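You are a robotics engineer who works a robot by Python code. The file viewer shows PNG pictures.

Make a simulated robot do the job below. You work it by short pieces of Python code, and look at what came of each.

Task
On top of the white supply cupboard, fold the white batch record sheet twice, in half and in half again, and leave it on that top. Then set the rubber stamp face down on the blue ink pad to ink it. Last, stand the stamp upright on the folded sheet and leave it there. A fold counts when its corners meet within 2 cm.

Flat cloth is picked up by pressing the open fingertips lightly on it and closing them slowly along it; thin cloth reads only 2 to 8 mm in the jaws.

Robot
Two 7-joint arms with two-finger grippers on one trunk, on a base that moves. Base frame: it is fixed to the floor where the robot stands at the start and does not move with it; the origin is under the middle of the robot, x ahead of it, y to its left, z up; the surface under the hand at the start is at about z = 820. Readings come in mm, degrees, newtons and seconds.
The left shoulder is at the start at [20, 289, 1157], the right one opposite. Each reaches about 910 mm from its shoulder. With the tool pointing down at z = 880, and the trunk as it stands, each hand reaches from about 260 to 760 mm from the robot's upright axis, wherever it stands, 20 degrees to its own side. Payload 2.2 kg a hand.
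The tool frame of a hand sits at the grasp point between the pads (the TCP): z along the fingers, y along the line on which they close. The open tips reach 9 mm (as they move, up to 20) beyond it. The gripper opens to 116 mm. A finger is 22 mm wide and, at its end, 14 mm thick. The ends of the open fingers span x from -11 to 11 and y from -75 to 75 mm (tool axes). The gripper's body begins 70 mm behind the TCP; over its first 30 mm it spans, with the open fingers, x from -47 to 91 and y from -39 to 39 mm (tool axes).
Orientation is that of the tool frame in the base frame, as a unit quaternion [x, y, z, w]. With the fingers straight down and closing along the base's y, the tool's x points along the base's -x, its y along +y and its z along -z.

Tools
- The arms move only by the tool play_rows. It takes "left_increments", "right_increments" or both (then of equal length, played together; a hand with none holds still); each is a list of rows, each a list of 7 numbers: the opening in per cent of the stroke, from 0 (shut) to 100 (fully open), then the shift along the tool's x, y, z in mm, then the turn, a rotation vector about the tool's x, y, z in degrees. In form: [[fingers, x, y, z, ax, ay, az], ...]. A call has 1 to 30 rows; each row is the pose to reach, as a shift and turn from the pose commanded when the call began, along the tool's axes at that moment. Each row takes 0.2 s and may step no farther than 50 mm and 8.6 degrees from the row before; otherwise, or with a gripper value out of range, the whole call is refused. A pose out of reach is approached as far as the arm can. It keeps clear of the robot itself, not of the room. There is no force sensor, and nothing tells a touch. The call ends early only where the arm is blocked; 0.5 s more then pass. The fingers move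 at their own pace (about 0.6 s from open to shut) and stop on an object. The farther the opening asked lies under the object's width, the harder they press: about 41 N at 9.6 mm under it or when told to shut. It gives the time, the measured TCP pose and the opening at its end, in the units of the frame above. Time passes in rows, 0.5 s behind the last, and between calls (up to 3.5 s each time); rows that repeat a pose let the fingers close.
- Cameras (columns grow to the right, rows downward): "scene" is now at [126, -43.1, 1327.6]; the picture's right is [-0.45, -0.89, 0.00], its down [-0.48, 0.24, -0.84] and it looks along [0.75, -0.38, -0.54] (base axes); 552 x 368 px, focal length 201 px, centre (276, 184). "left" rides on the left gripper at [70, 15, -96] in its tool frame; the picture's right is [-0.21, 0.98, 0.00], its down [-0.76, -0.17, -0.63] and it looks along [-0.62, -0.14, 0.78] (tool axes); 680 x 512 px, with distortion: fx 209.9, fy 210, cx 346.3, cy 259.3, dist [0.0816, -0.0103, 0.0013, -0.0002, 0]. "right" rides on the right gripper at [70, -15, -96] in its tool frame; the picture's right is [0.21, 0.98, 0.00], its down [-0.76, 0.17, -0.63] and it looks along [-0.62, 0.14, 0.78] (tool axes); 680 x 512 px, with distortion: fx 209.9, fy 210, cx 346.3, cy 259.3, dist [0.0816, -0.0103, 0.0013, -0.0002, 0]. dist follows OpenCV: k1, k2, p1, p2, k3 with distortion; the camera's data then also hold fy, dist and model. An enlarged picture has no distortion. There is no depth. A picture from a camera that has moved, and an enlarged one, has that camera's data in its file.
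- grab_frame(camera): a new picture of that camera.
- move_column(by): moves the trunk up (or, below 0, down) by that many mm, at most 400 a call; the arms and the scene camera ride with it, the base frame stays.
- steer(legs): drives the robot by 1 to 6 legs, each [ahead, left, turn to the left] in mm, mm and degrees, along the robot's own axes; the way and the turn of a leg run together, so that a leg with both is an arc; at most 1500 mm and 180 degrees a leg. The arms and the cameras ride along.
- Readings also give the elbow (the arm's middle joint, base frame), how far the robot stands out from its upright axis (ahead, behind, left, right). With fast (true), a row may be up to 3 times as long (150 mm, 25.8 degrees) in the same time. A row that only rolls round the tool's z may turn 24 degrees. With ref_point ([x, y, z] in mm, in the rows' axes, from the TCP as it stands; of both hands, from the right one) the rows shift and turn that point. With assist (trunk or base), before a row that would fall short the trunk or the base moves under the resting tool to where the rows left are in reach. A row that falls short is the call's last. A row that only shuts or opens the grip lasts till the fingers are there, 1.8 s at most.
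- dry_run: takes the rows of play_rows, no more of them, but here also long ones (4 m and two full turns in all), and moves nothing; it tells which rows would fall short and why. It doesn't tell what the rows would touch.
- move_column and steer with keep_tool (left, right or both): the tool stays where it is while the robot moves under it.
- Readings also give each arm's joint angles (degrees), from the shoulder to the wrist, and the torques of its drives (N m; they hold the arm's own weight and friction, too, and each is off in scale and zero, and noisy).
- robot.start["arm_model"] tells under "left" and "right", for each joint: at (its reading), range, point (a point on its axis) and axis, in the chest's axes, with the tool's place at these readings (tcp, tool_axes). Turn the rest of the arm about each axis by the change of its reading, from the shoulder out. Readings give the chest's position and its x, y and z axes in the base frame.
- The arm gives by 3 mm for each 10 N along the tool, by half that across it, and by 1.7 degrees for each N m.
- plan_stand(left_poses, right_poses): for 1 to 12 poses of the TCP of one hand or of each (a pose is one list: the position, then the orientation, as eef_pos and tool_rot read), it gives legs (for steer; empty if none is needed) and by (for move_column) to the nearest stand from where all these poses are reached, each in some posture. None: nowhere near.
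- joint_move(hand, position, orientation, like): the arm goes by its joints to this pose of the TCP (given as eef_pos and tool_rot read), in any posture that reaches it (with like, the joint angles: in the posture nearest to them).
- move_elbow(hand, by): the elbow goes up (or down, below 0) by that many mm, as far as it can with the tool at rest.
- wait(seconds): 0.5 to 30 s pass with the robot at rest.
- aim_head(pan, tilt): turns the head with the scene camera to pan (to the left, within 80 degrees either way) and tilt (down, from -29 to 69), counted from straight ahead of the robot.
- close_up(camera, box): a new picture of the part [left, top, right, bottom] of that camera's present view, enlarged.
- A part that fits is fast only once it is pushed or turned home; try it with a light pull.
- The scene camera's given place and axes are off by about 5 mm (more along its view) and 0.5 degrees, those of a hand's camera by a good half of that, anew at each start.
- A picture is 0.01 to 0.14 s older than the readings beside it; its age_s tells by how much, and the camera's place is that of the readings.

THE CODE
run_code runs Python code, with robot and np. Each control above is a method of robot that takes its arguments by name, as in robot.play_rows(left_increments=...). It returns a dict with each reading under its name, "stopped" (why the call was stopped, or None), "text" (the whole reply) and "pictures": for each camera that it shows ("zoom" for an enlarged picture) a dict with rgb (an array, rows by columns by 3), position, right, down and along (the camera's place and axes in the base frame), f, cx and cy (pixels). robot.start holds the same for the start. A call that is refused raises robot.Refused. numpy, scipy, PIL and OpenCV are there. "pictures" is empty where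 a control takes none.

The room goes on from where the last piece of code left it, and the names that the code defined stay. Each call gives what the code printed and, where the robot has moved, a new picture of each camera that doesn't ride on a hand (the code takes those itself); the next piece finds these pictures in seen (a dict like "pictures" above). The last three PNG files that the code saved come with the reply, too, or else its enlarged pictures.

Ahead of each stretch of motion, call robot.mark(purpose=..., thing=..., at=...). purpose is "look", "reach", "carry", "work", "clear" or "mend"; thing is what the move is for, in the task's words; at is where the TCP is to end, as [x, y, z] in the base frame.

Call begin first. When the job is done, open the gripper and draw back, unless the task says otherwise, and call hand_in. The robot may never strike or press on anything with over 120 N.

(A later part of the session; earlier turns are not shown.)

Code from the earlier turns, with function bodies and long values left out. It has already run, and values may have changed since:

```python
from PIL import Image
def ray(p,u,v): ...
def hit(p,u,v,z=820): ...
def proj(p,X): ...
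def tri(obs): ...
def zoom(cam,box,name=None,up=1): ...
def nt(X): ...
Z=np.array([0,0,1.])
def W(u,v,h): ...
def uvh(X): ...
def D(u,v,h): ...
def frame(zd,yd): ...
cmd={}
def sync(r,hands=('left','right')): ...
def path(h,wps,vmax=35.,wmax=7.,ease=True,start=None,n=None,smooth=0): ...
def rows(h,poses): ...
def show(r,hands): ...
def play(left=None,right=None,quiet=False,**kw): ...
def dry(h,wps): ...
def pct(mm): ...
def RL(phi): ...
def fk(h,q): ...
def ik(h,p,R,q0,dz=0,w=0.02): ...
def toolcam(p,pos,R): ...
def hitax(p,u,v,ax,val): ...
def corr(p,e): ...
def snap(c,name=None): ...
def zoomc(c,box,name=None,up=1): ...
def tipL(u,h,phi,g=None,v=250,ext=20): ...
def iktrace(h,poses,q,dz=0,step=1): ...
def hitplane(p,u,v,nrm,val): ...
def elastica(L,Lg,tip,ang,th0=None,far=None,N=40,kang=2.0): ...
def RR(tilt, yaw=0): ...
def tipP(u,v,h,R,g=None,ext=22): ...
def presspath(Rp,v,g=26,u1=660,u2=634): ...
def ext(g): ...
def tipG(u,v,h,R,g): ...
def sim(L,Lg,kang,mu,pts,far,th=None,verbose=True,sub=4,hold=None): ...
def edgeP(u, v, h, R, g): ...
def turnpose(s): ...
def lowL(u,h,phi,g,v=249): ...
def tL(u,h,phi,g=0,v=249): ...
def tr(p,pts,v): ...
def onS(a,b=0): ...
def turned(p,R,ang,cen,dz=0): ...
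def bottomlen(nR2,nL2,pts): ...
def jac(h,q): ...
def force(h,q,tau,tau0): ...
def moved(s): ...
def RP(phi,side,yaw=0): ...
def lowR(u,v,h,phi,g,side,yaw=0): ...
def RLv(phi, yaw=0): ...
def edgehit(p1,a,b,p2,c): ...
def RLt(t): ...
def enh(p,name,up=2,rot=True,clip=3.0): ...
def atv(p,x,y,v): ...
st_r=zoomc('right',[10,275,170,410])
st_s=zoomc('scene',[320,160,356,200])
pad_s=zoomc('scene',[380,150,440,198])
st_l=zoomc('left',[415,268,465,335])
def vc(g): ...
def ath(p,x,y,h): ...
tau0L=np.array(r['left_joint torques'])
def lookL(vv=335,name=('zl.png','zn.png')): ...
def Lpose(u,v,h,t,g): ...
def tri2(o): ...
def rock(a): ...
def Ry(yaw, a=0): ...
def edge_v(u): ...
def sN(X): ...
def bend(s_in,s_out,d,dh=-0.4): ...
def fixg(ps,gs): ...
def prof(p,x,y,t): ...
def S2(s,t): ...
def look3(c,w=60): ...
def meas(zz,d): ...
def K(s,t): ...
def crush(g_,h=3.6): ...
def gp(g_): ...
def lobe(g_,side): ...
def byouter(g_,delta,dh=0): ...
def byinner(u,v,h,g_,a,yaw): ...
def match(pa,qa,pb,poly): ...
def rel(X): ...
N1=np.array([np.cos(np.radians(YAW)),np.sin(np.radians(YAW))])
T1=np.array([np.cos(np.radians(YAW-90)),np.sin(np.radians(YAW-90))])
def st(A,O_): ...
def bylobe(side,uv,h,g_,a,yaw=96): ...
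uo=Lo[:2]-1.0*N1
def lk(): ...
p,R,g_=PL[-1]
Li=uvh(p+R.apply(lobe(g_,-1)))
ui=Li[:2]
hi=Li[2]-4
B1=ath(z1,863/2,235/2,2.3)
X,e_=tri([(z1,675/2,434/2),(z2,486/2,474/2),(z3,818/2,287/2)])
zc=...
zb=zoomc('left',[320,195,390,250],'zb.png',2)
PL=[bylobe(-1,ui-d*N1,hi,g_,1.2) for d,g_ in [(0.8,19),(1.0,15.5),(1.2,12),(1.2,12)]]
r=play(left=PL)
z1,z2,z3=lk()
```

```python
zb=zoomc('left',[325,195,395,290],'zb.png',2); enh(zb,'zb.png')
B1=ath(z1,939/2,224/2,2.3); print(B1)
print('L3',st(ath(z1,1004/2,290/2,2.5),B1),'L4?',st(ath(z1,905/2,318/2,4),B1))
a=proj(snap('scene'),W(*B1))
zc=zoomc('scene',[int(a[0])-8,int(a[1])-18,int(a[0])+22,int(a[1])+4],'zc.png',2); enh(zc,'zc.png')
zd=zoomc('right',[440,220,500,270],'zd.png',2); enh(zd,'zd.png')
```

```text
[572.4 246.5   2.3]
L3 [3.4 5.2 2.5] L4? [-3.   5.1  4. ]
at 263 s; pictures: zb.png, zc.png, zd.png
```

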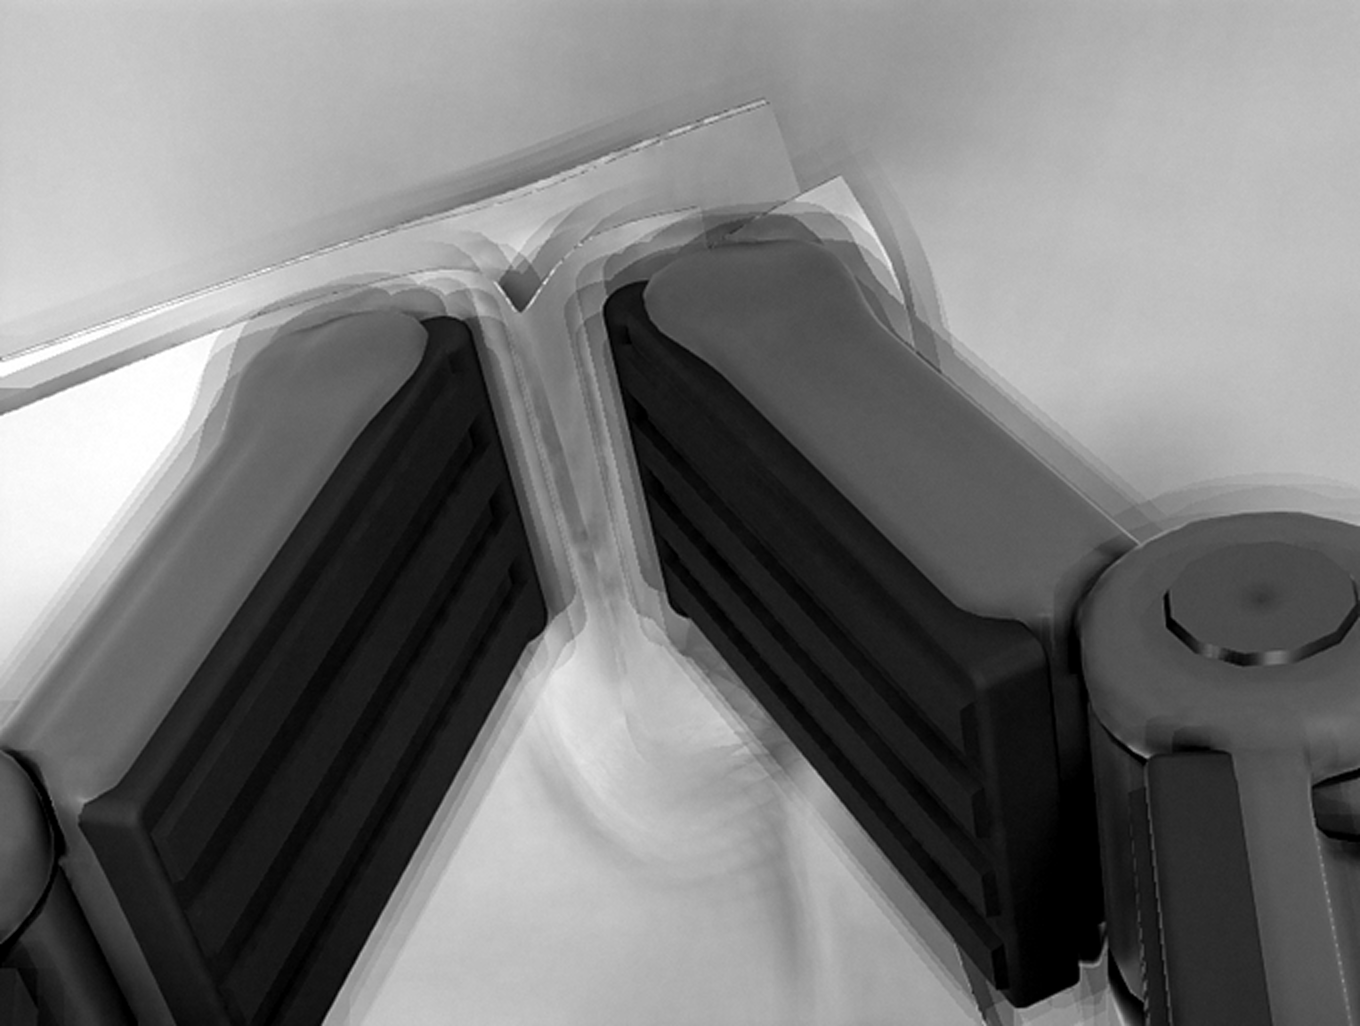

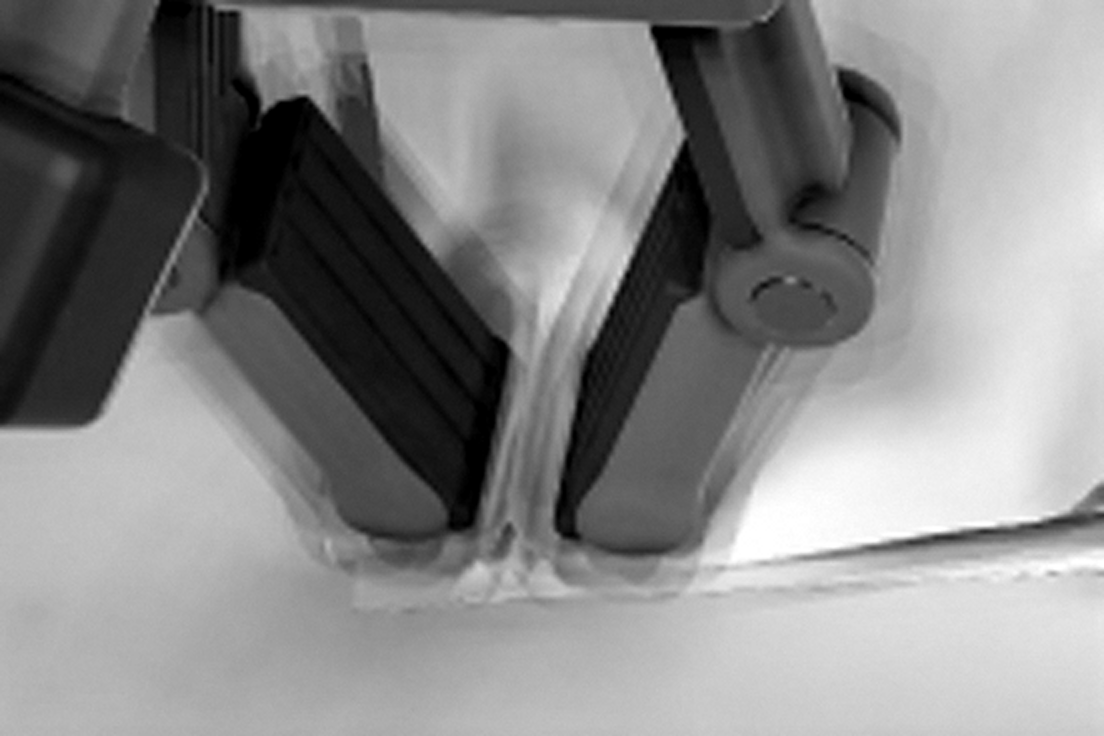

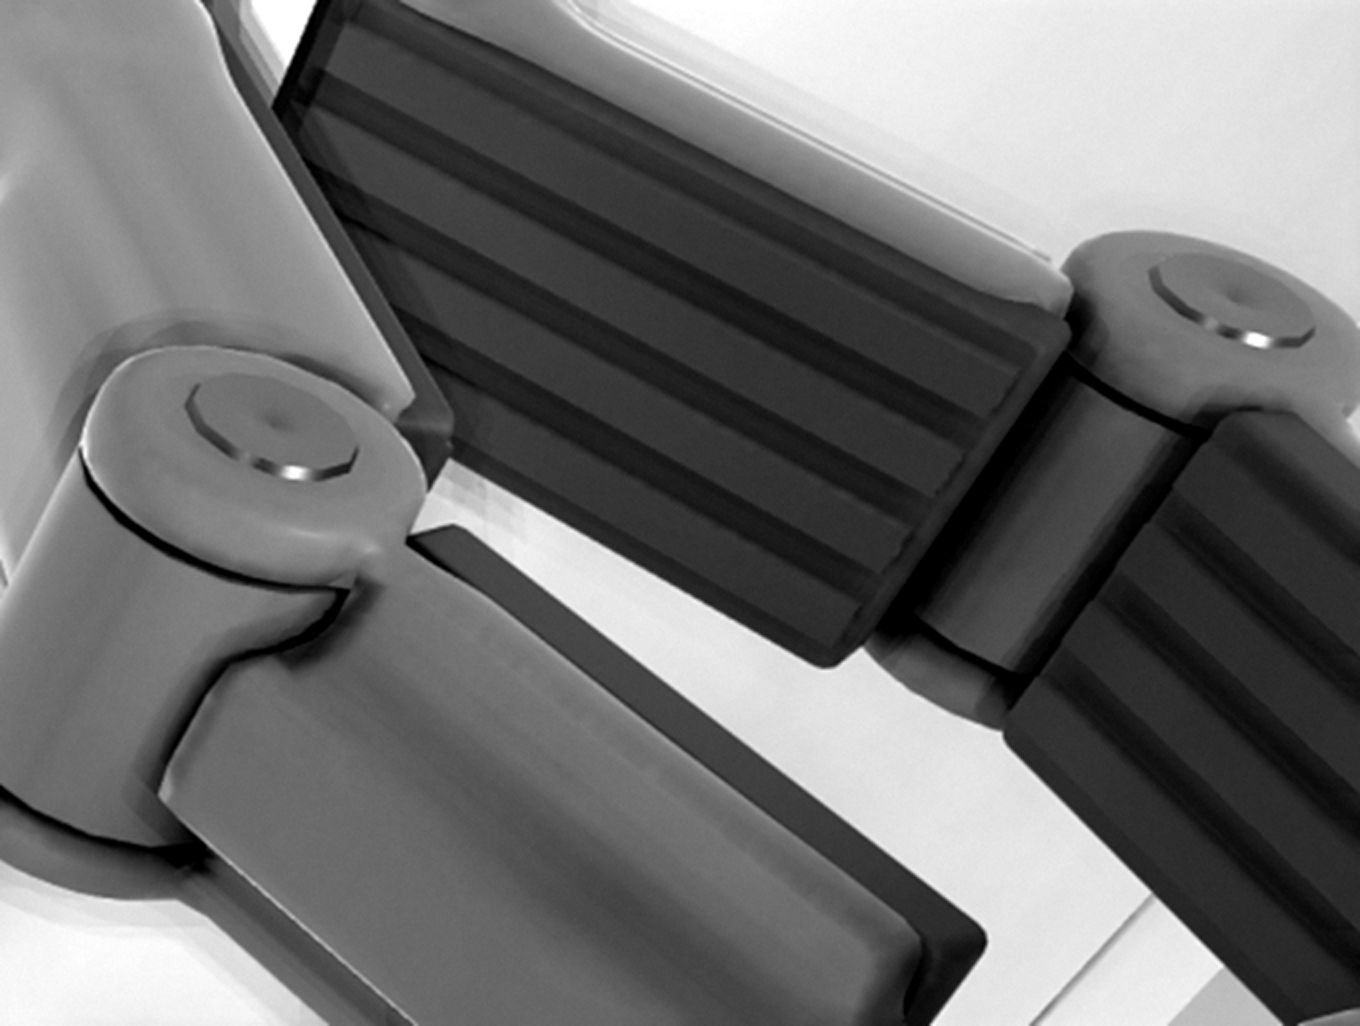

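```python
PL=[bylobe(-1,ui-d*N1,hi+dh,g_,1.2) for d,g_,dh in [(1.3,8,0),(1.2,4,0.3),(0.5,0,0.8),(0.5,0,1.2),(0.5,0,1.2)]]
r=play(left=PL)
print(force('left',r['left_joint angles'],r['left_joint torques'],tau0L))
z1,z2,z3=lk()
```

```text
left uvh [593.2 228.6  23.6] err [0.5 0.1 4.7] rot err 0.7 gap 1.7 elbow nt [ 404.6  365.8 1332.4] q [121.0, -6.6, 19.9, 95.9, -28.3, -28.0, 43.1] tau [18.64, 0.49, 0.44, -2.8, 0.24, 0.61, -0.26]
chest [128.4, 27.2, 1169.6] stopped None
[-4.6 -3.1 10.1]
at 269 s; pictures: scene, zl.png, zs.png, zr.png
```

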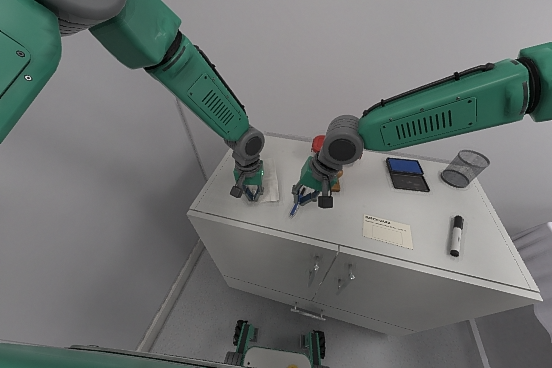

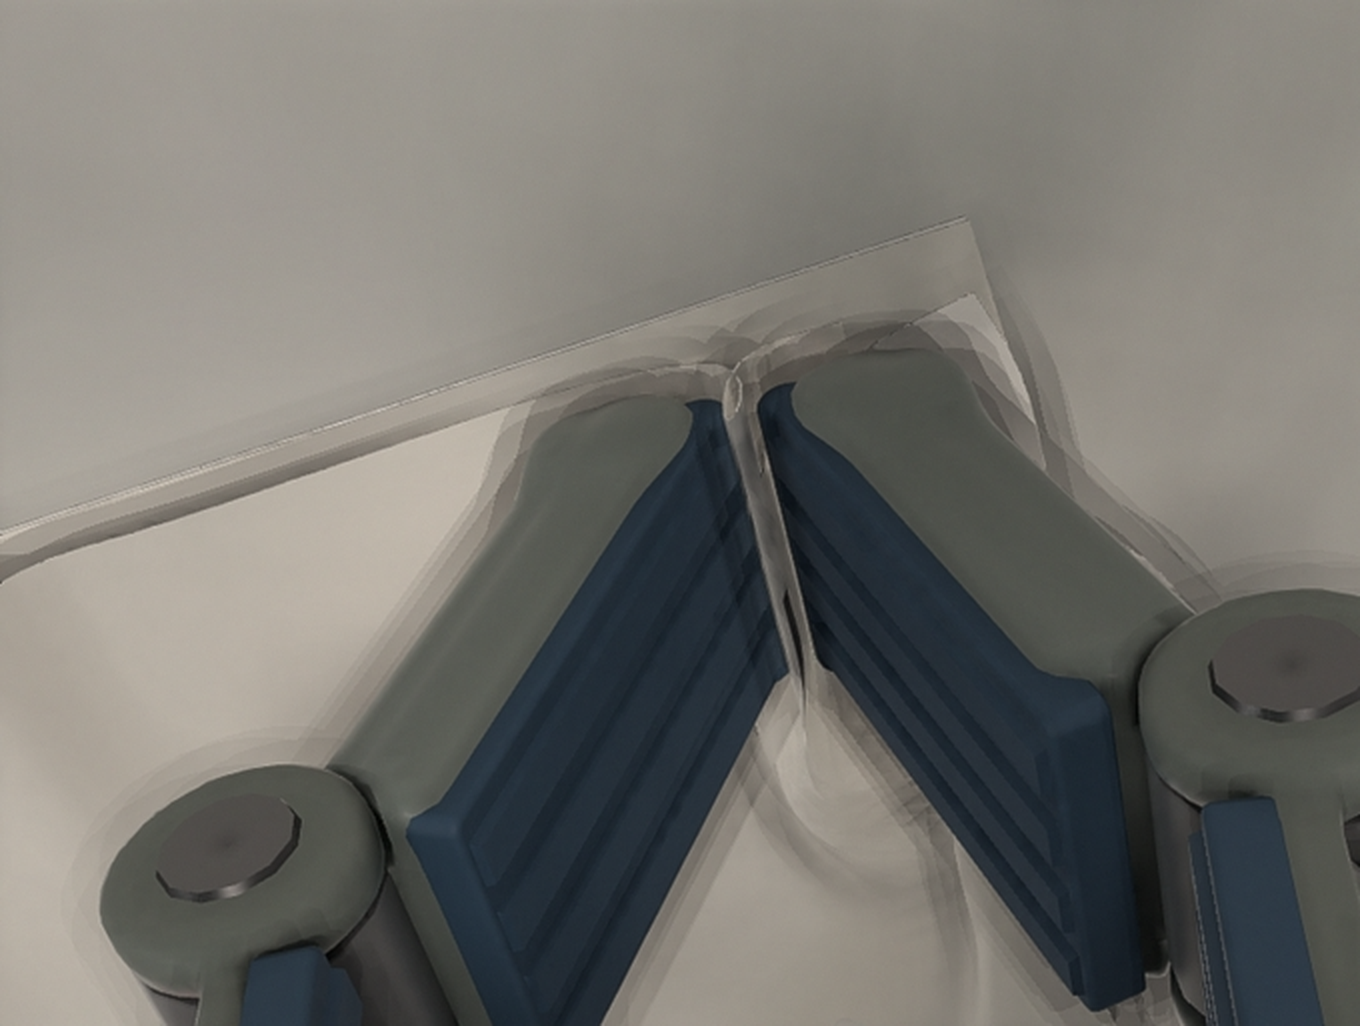

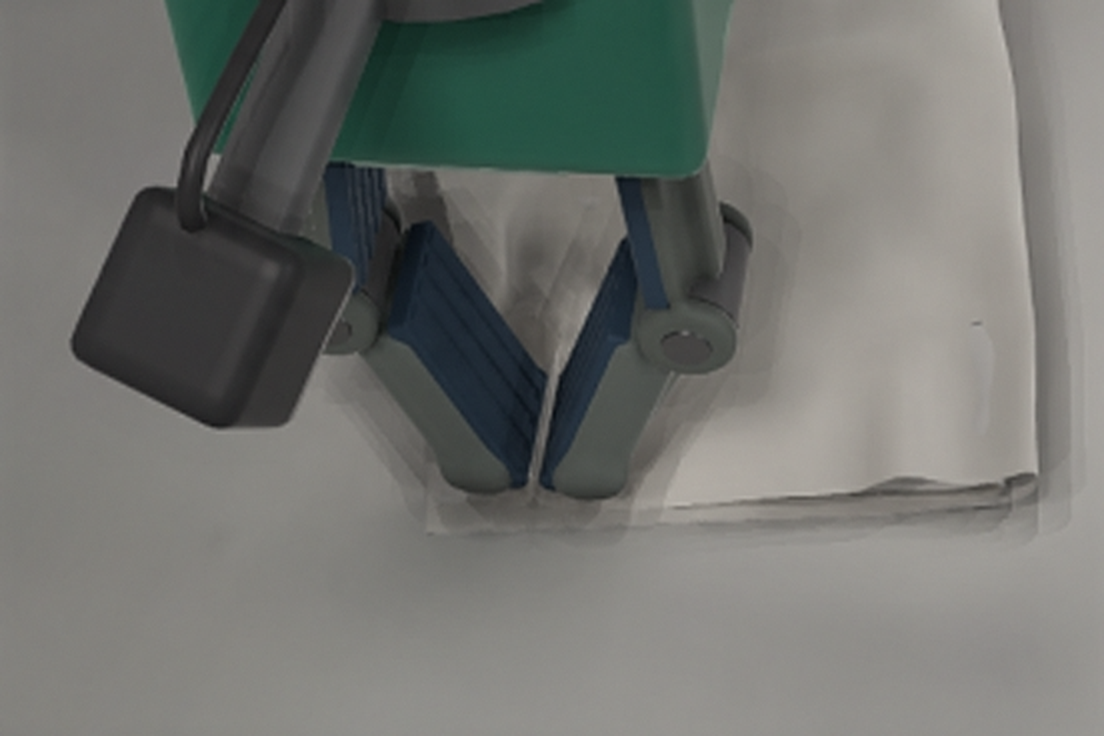

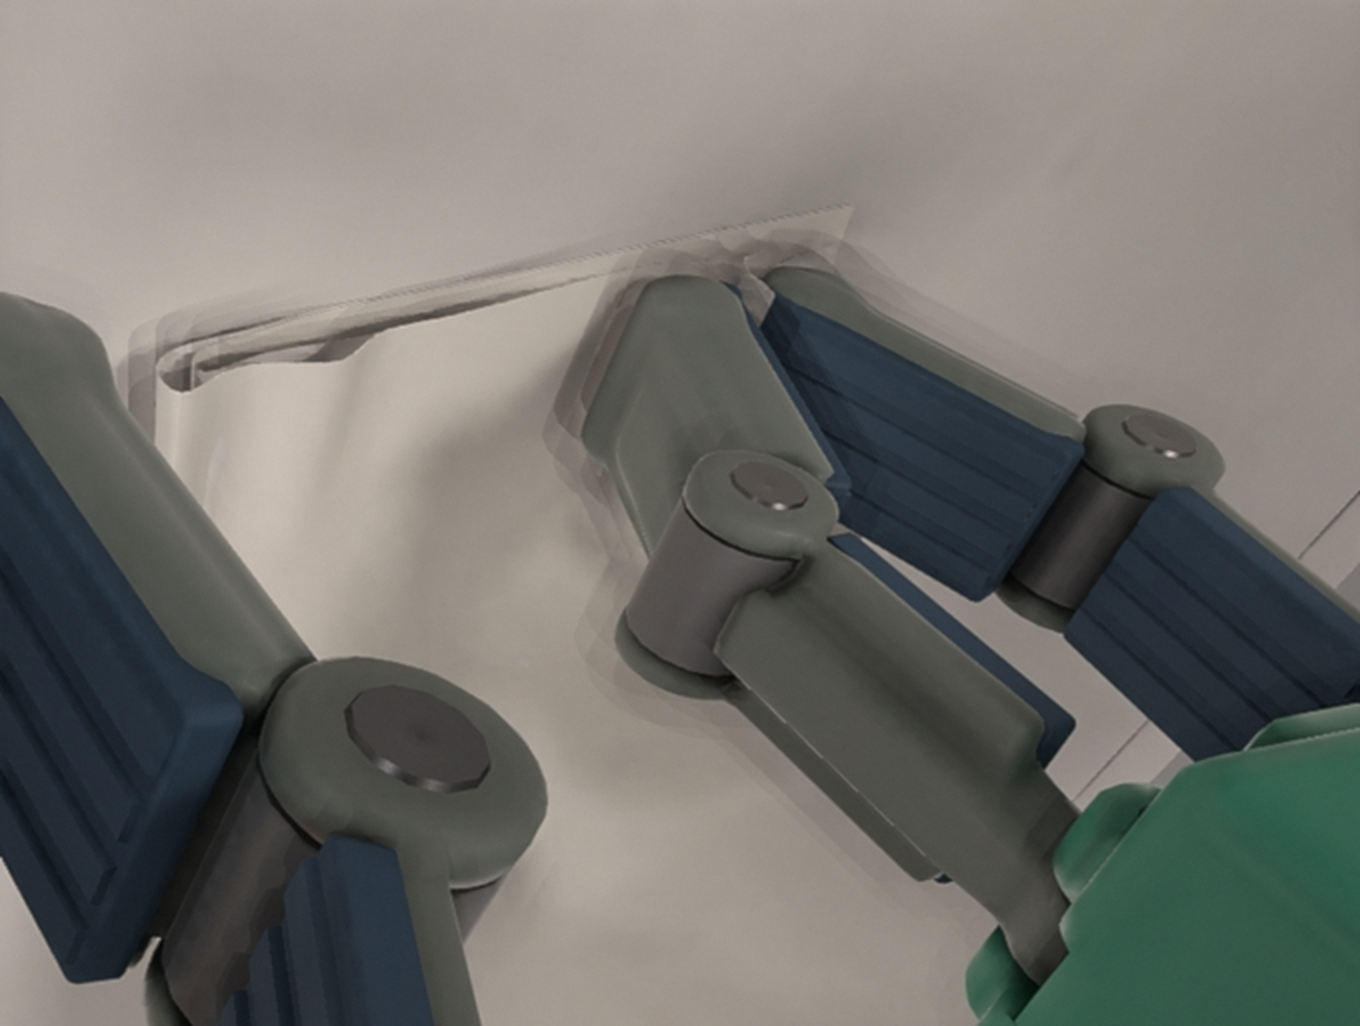

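```python
p,R,g_=cmd['left']
PL=[(p+5*Z,R,0),(p+11*Z,R,0),(p+15*Z,R,9),(p+19*Z,R,16),(p+26*Z,R,18),(p+36*Z,R,18),(p+46*Z,R,18),(p+53*Z,R,18),(p+56*Z,R,18)]
robot.mark(purpose='clear',thing='batch record sheet',at=[float(x) for x in PL[-1][0]])
r=play(left=PL)
O=B1[:2].copy()
zz=look3(O)
```

```text
left uvh [591.7 229.1  71.7] err [-1.   0.6 -3.2] rot err 0.4 gap 19.5 elbow nt [ 384.8  375.2 1366. ] q [127.0, -4.4, 22.2, 98.2, -26.5, -32.6, 41.6] tau [24.21, 2.08, 0.07, -6.78, 0.01, 0.08, -0.3]
chest [129.6, 26.2, 1169.6] stopped None
at 271 s; pictures: scene, zl.png, zs.png, zr.png
```

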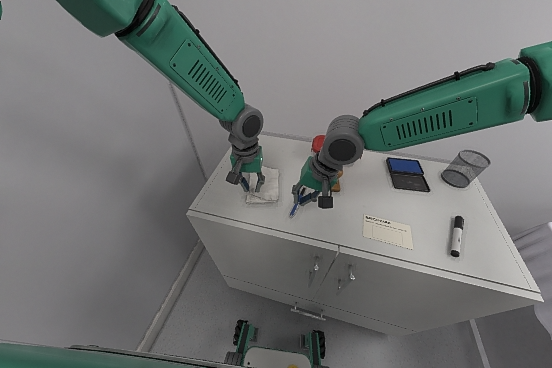

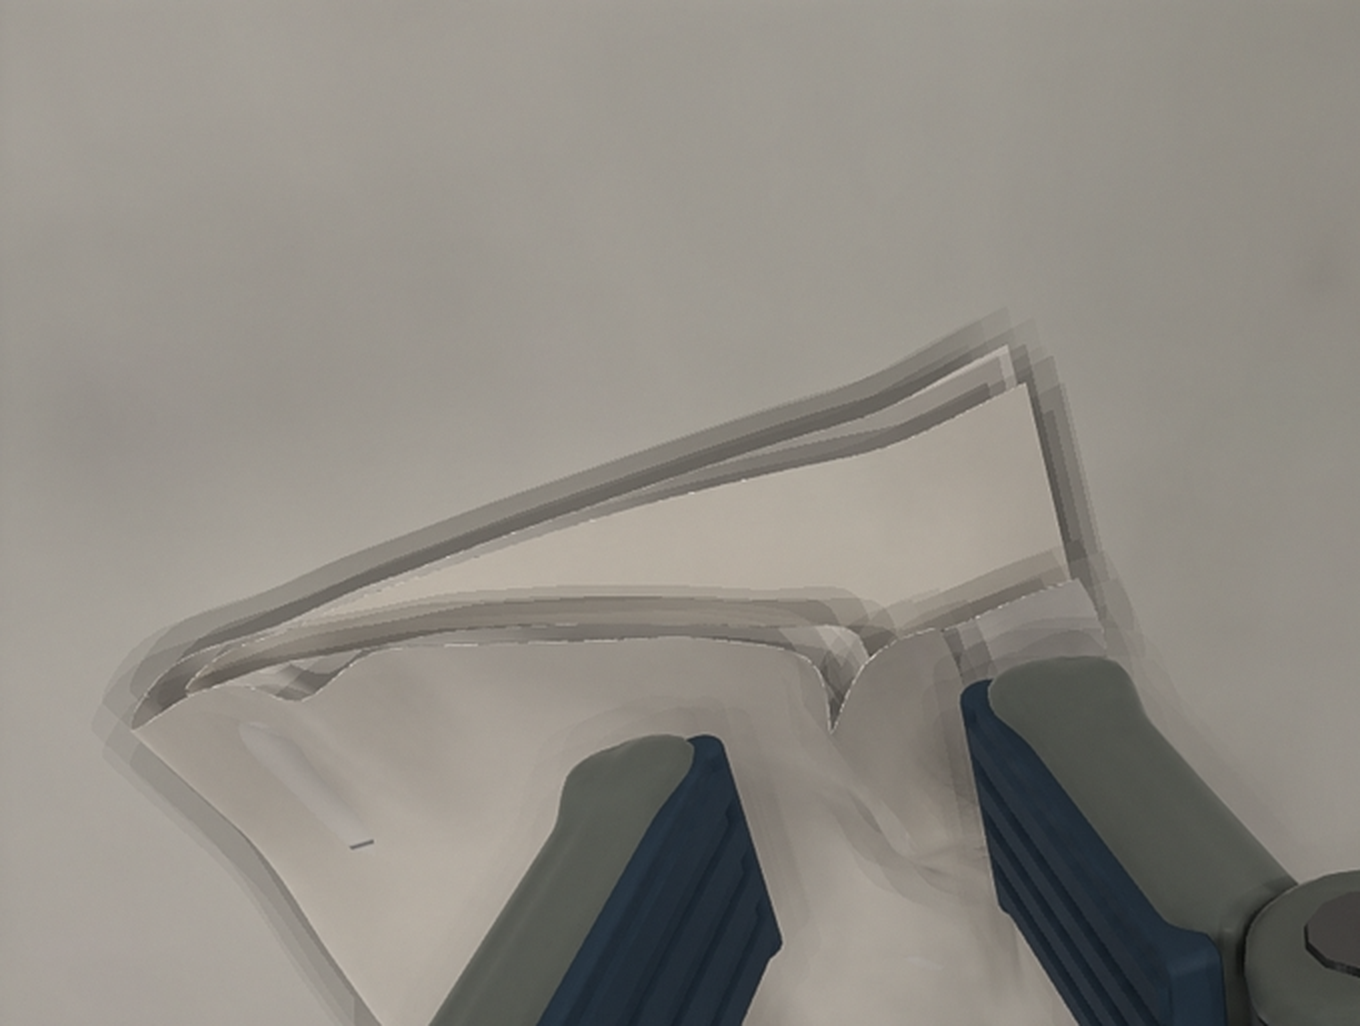

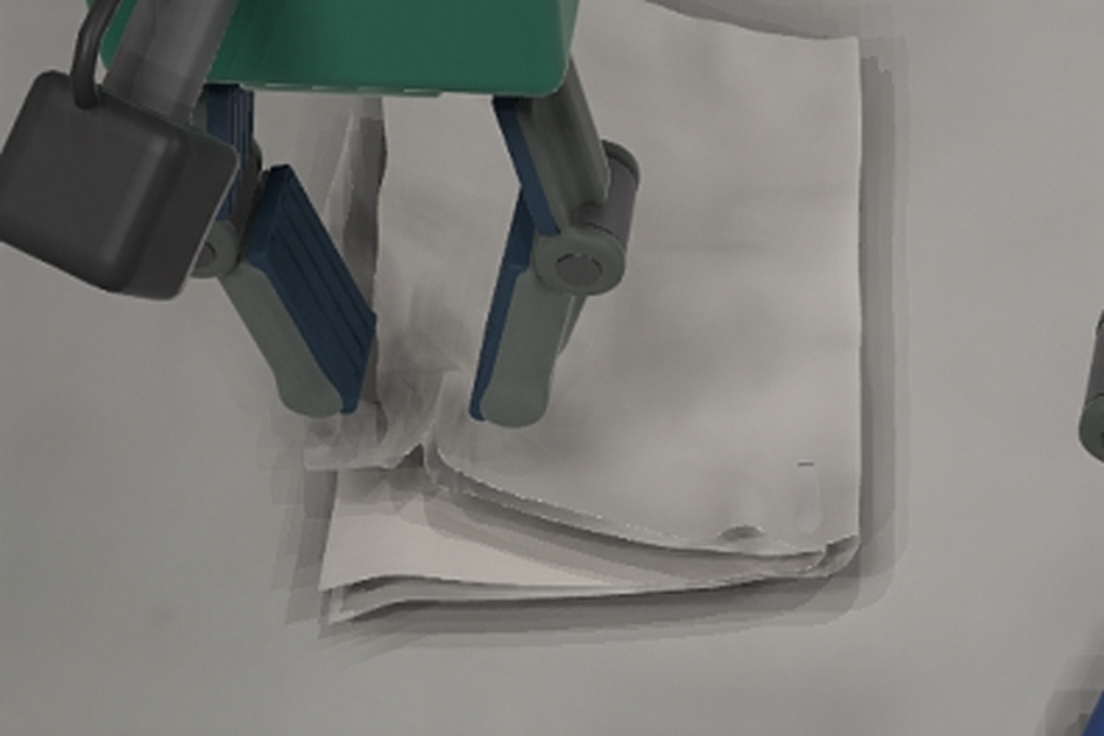

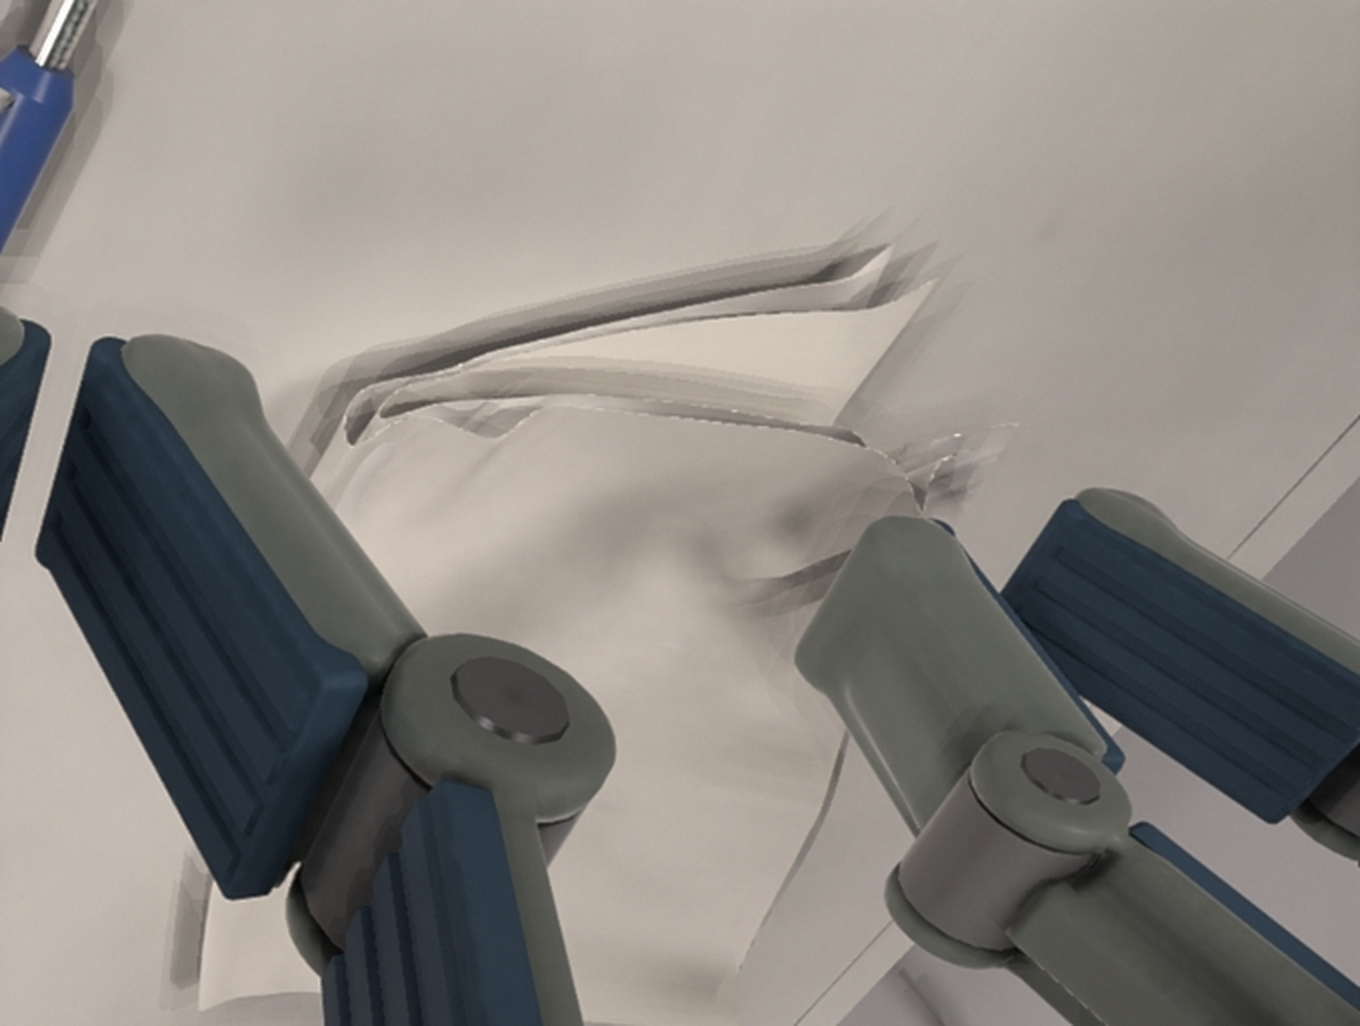

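```python
M=meas(zz,dict(L1=[(1006,346),(331,623),(891,245)],L2=[(1026,384),(320,590),(936,280)],L3=[(1076,579),(304,469),(1018,424)],L4=[(942,629),(385,466),(961,434)],
  apex=[(832,735),(421,443),(924,517)],nose=[(132,728),(858,535),(351,444)]))
a=proj(snap('scene'),W(*(O-50*N1+70*T1),15))
zw=zoomc('scene',[int(a[0])-36,int(a[1])-27,int(a[0])+36,int(a[1])+27],'zw.png',2); enh(zw,'zw.png')
pr=snap('right'); a=proj(pr,W(*(O-45*N1+55*T1),15)); print(a)
zr2=zoomc('right',[int(a[0])-75,int(a[1])-70,int(a[0])+75,int(a[1])+60],'zr2.png',2); enh(zr2,'zr2.png')
```

```text
L1 [570.5 245.6   2.7] rel s,t,h [0. 0. 0.] d 0.0
L2 [571.3 246.9  11.7] rel s,t,h [1.2 0.9 8.9] d 9.1
L3 [581.2 249.8  34. ] rel s,t,h [ 3.  11.1 31.2] d 33.3
L4 [582.8 236.5  36.2] rel s,t,h [-10.3  11.3  33.5] d 36.8
apex [587.8 227.8  43.4] rel s,t,h [-19.5  15.4  40.7] d 47.7
nose [594.5 151.5  21.3] rel s,t,h [-96.1  14.   18.6] d 98.8
{'L1L2': 9.1, 'L1L3': 33.3, 'L1L4': 36.8, 'L2L3': 24.6, 'L2L4': 29.1, 'L3L4': 13.6}
[414.7 257.6]
at 271 s; pictures: zw.png, zr2.png
```

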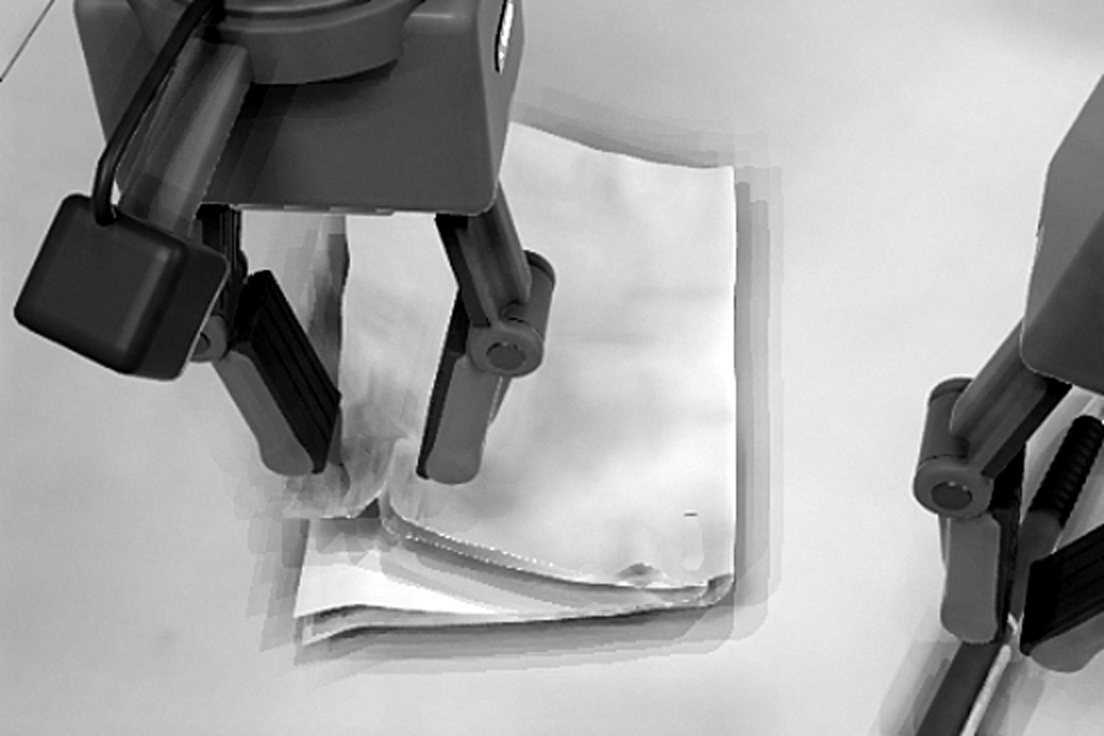

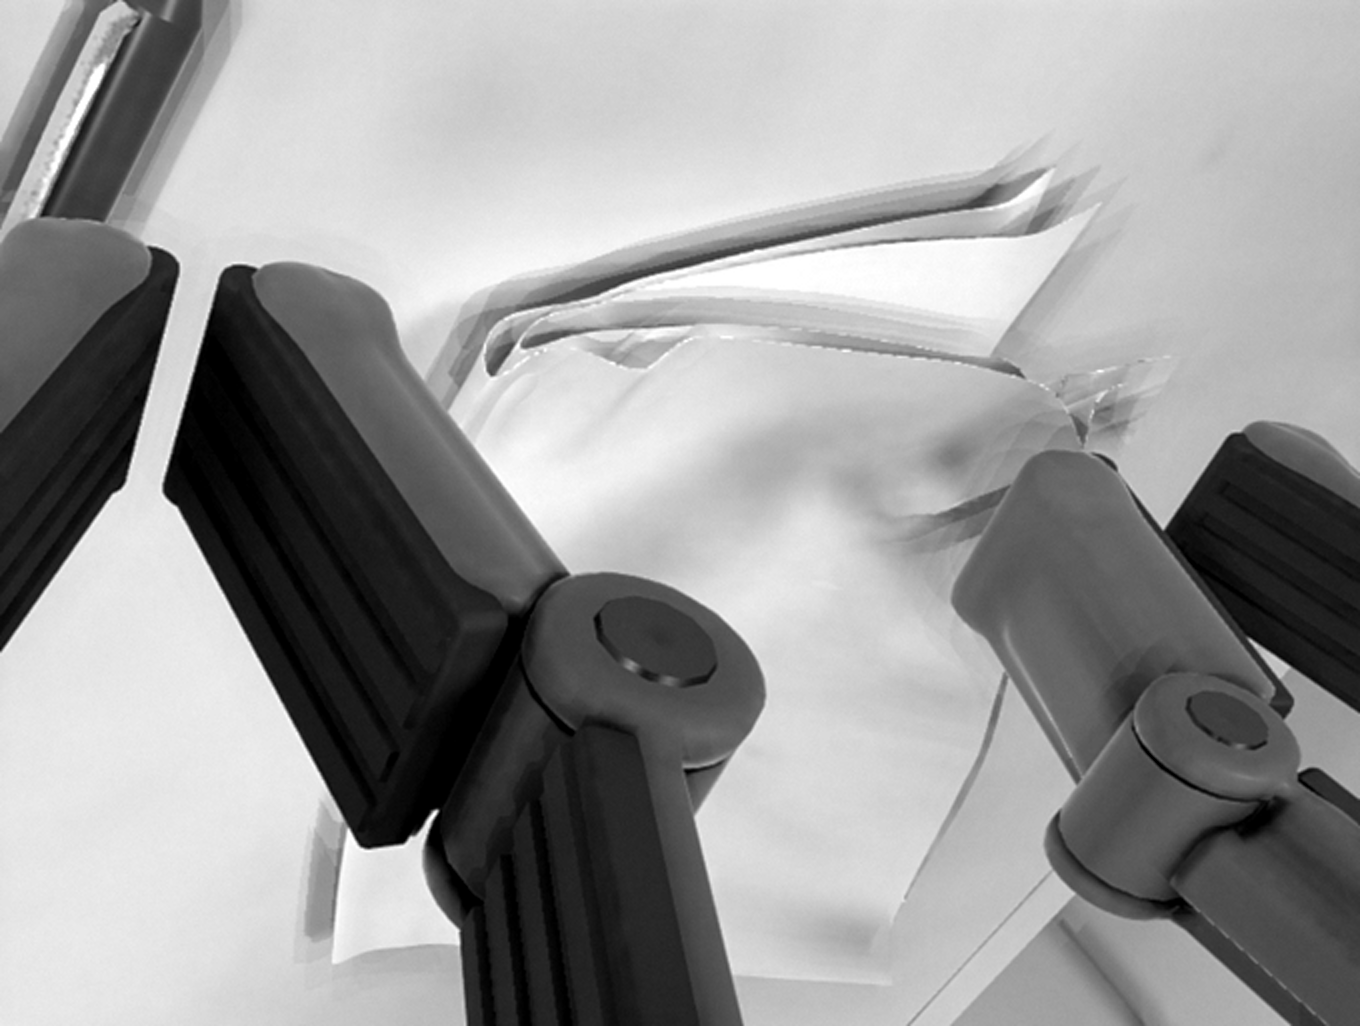

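```python
ps=snap('scene'); pr=snap('right','r.png'); pl=snap('left')
S0=W(705,-20,40)
print(proj(ps,S0),proj(pr,S0),proj(pl,S0))
Pd=np.array([687,-555,826.]); print(uvh(Pd),nt(Pd),proj(ps,Pd),proj(pr,Pd))
for n,p in (('st_r',st_r),('st_s',st_s),('st_l',st_l),('pad_s',pad_s)): print(n,p['rgb'].shape,p['position'])
def big(p,name,up=2):
    im=Image.fromarray(p['rgb']); im.resize((im.width*up,im.height*up),Image.LANCZOS).save(name)
big(st_r,'a.png'); big(st_s,'b.png'); big(st_l,'c.png')
```

```text
[336.7 176.5] [195.4 345.2] [124.2 335.1]
[ 841.2 -269.    10. ] [ 859.  -205.8  826. ] [404.7 165.1] [-119.  455.]
st_r (513, 680, 3) [506.5 -35.2 957.6]
st_s (368, 552, 3) [ 242.4    3.5 1321.3]
st_l (513, 680, 3) [716.4 147.9 904.5]
pad_s (368, 552, 3) [ 242.4    3.5 1321.3]
at 271 s; pictures: a.png, b.png, c.png
```

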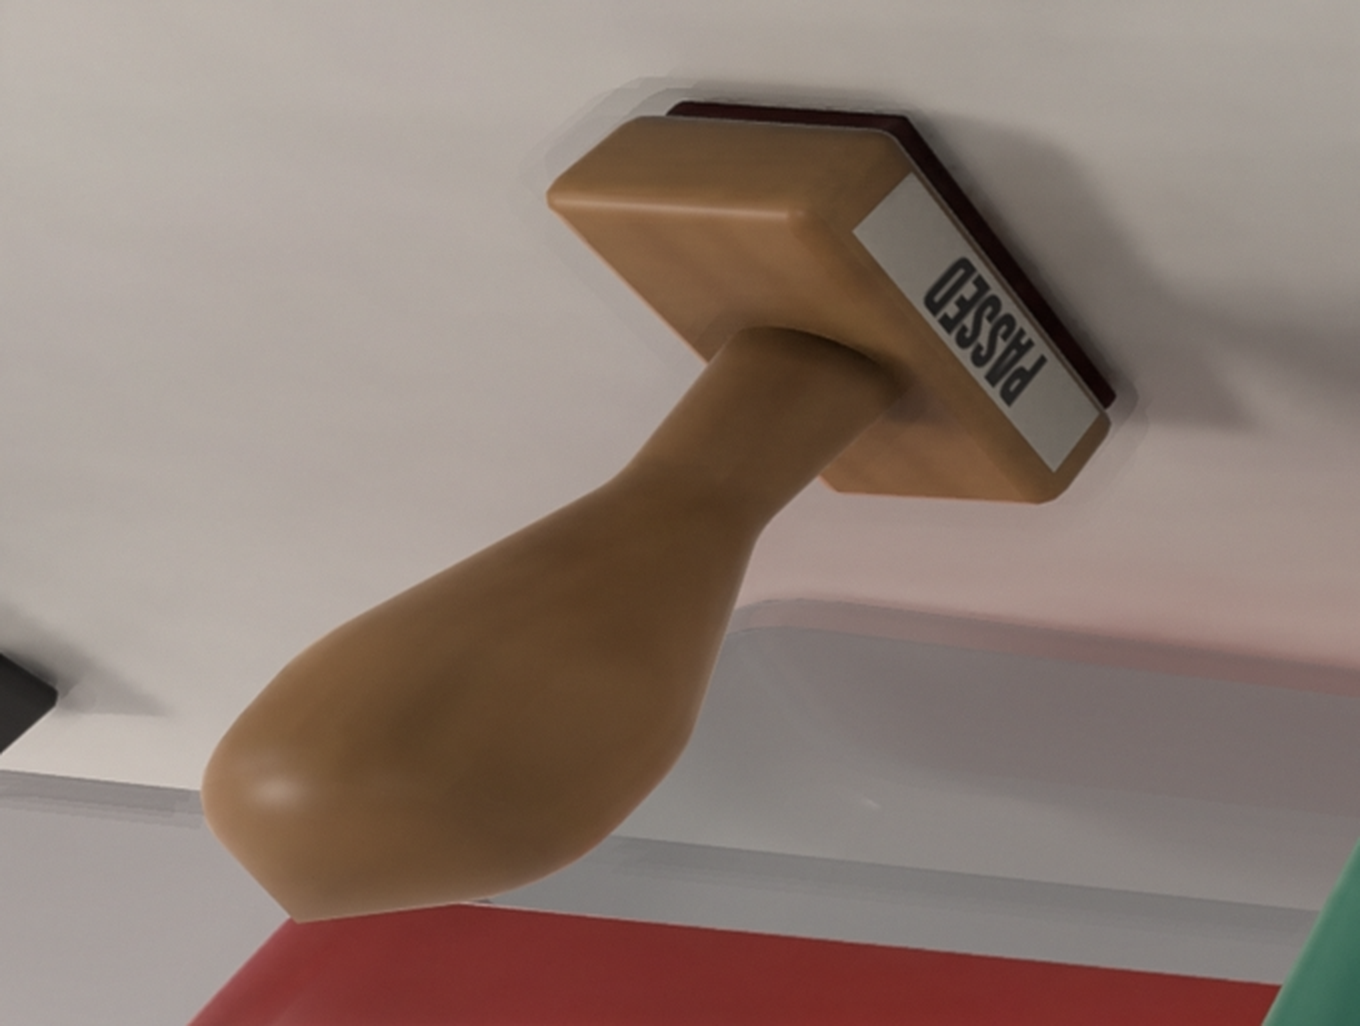

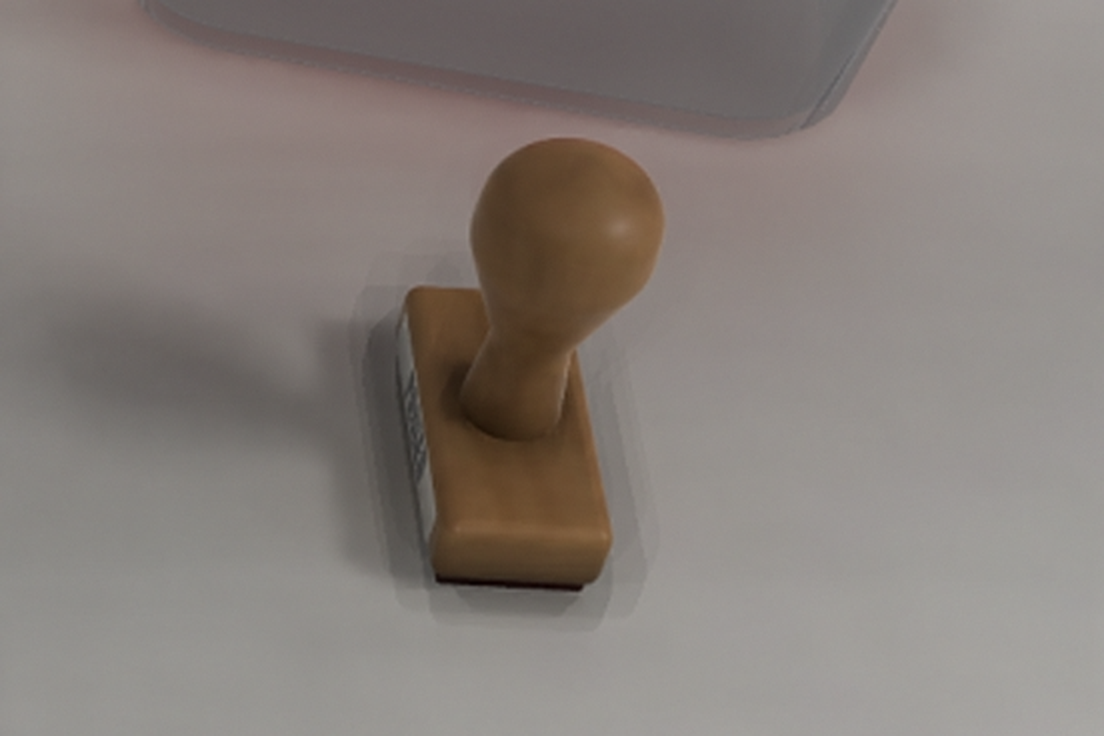

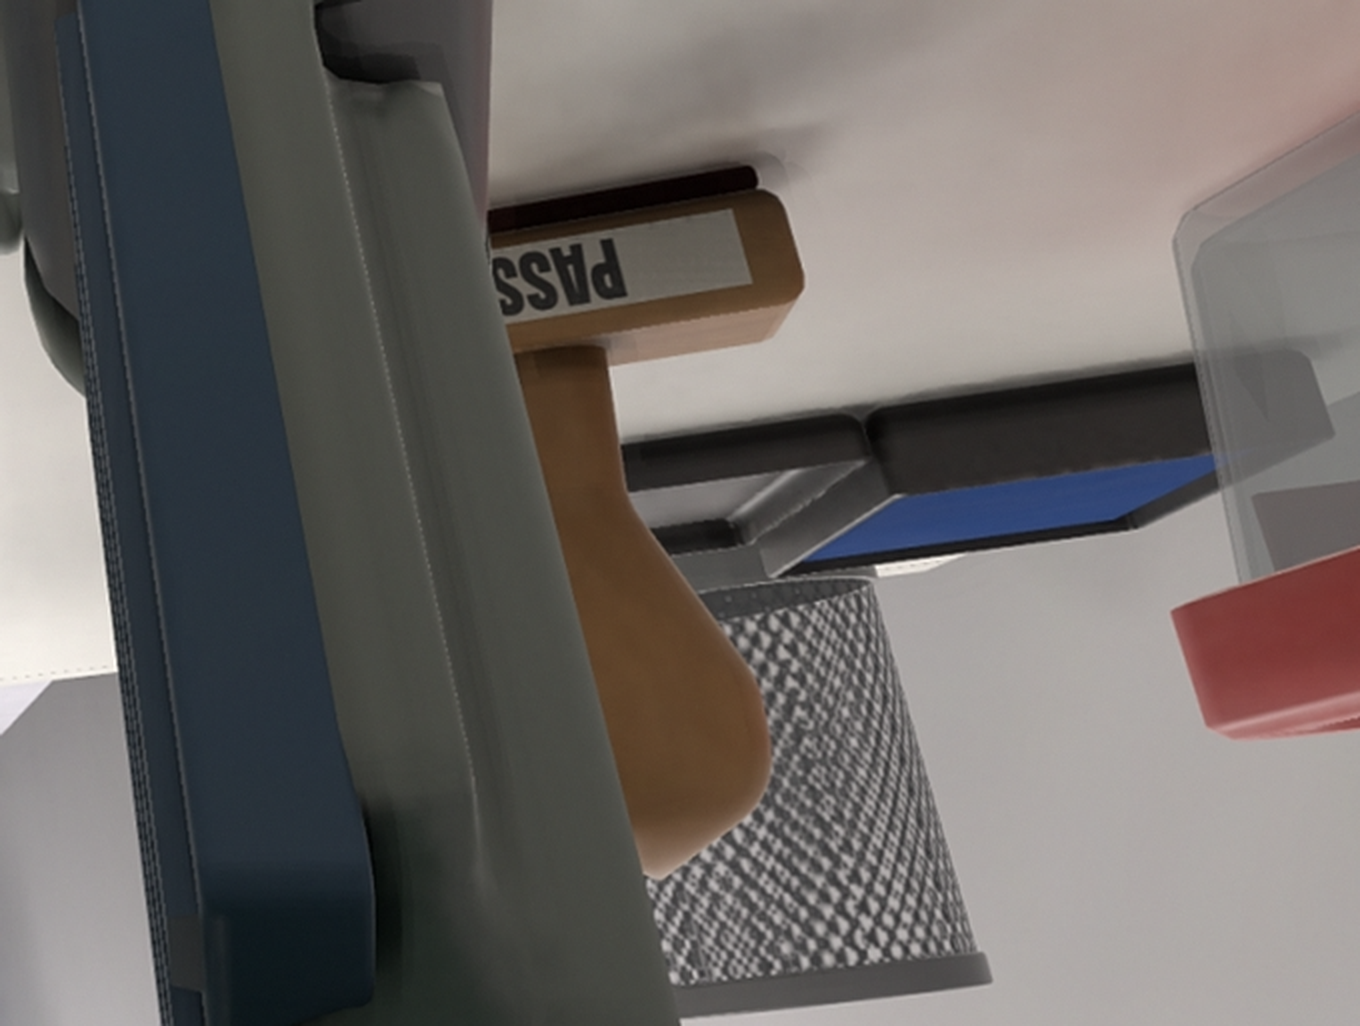

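```python
def t2(*obs):
    X,e_=tri([(p,q[0]/2,q[1]/2) for p,q in obs]); return uvh(X),e_
print('top NL',t2((st_r,(800,215)),(st_s,(447,528))))
print('top NR',t2((st_r,(552,200)),(st_s,(605,535))))
print('top FL',t2((st_r,(1045,498)),(st_s,(415,292)),(st_l,(798,288))))
print('rub NL',t2((st_r,(905,116)),(st_s,(437,582))), ath(st_r,905/2,116/2,1.7))
print('rub NR',t2((st_r,(682,101)),(st_s,(582,589))), ath(st_r,682/2,101/2,1.7))
print('rub FL',t2((st_r,(1115,400)),(st_l,(755,168))), ath(st_r,1115/2,400/2,1.7))
print('label',t2((st_r,(1054,472)),(st_l,(752,282))),t2((st_r,(1101,412)),(st_l,(733,209))))
# profile of the handle from silhouette points, about a vertical axis
A=ath(st_r,905/2,116/2,1.7); B=ath(st_r,682/2,101/2,1.7); C=ath(st_r,1115/2,400/2,1.7); cen=(B+C)/2; print('centre',cen,'len',np.linalg.norm(C-A),'wid',np.linalg.norm(B-A),'dir',np.degrees(np.arctan2((C-A)[1],(C-A)[0])))
def prof(p,q):
    o,d=ray(p,q[0]/2,q[1]/2); c=W(cen[0],cen[1],0); t=((c-o)[:2]@d[:2])/(d[:2]@d[:2]); X=o+t*d; return np.round([np.linalg.norm((X-c)[:2]),X[2]-816],1)
for q in [(607,350),(625,490),(700,600),(760,690),(771,750),(755,810),(700,852),(660,877)]: print('l',prof(st_l,q))
for q in [(710,358),(622,472),(450,565),(300,655),(203,790),(298,920),(560,868),(695,725),(760,535),(895,400)]: print('r',prof(st_r,q))
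big(pad_s,'a.png')
```

```text
top NL (array([668.8,  -8. ,  19.1]), [0.3, 0.3])
top NR (array([673.6, -35.2,  17.9]), [0.4, 0.4])
top FL (array([728.4,  -2.6,  16.4]), [1.1, 0.3, 0.9])
rub NL (array([671. ,  -9.7,   2.5]), [0.4, 0.4]) [672.7 -10.7   1.7]
rub NR (array([674.7, -35. ,   2. ]), [0.4, 0.4]) [675.6 -35.5   1.7]
rub FL (array([727.7,  -2.8,   1.9]), [1.1, 1.1]) [730.1  -4.1   1.7]
label (array([723.3,  -0.7,  15.4]), [1.0, 1.0]) (array([723.4,  -0.6,   6.6]), [0.8, 0.8])
centre [702.9 -19.8   1.7] len 57.809253305880695 wid 24.97360847997424 dir 6.5578704163646355
l [ 6.7 16.9]
l [ 4.7 33.5]
l [ 9.6 47.4]
l [13.5 58.3]
l [12.9 65. ]
l [ 9.6 71.2]
l [ 2.7 75. ]
l [ 2.1 77.1]
r [ 8.9 21.2]
r [ 7.1 35.3]
r [12.3 48.7]
r [15.7 59.7]
r [13.2 71.6]
r [ 0.2 78.9]
r [13.6 70.4]
r [14.6 55.7]
r [ 7.2 36.5]
r [ 8.4 17.8]
at 271 s; pictures: a.png
```

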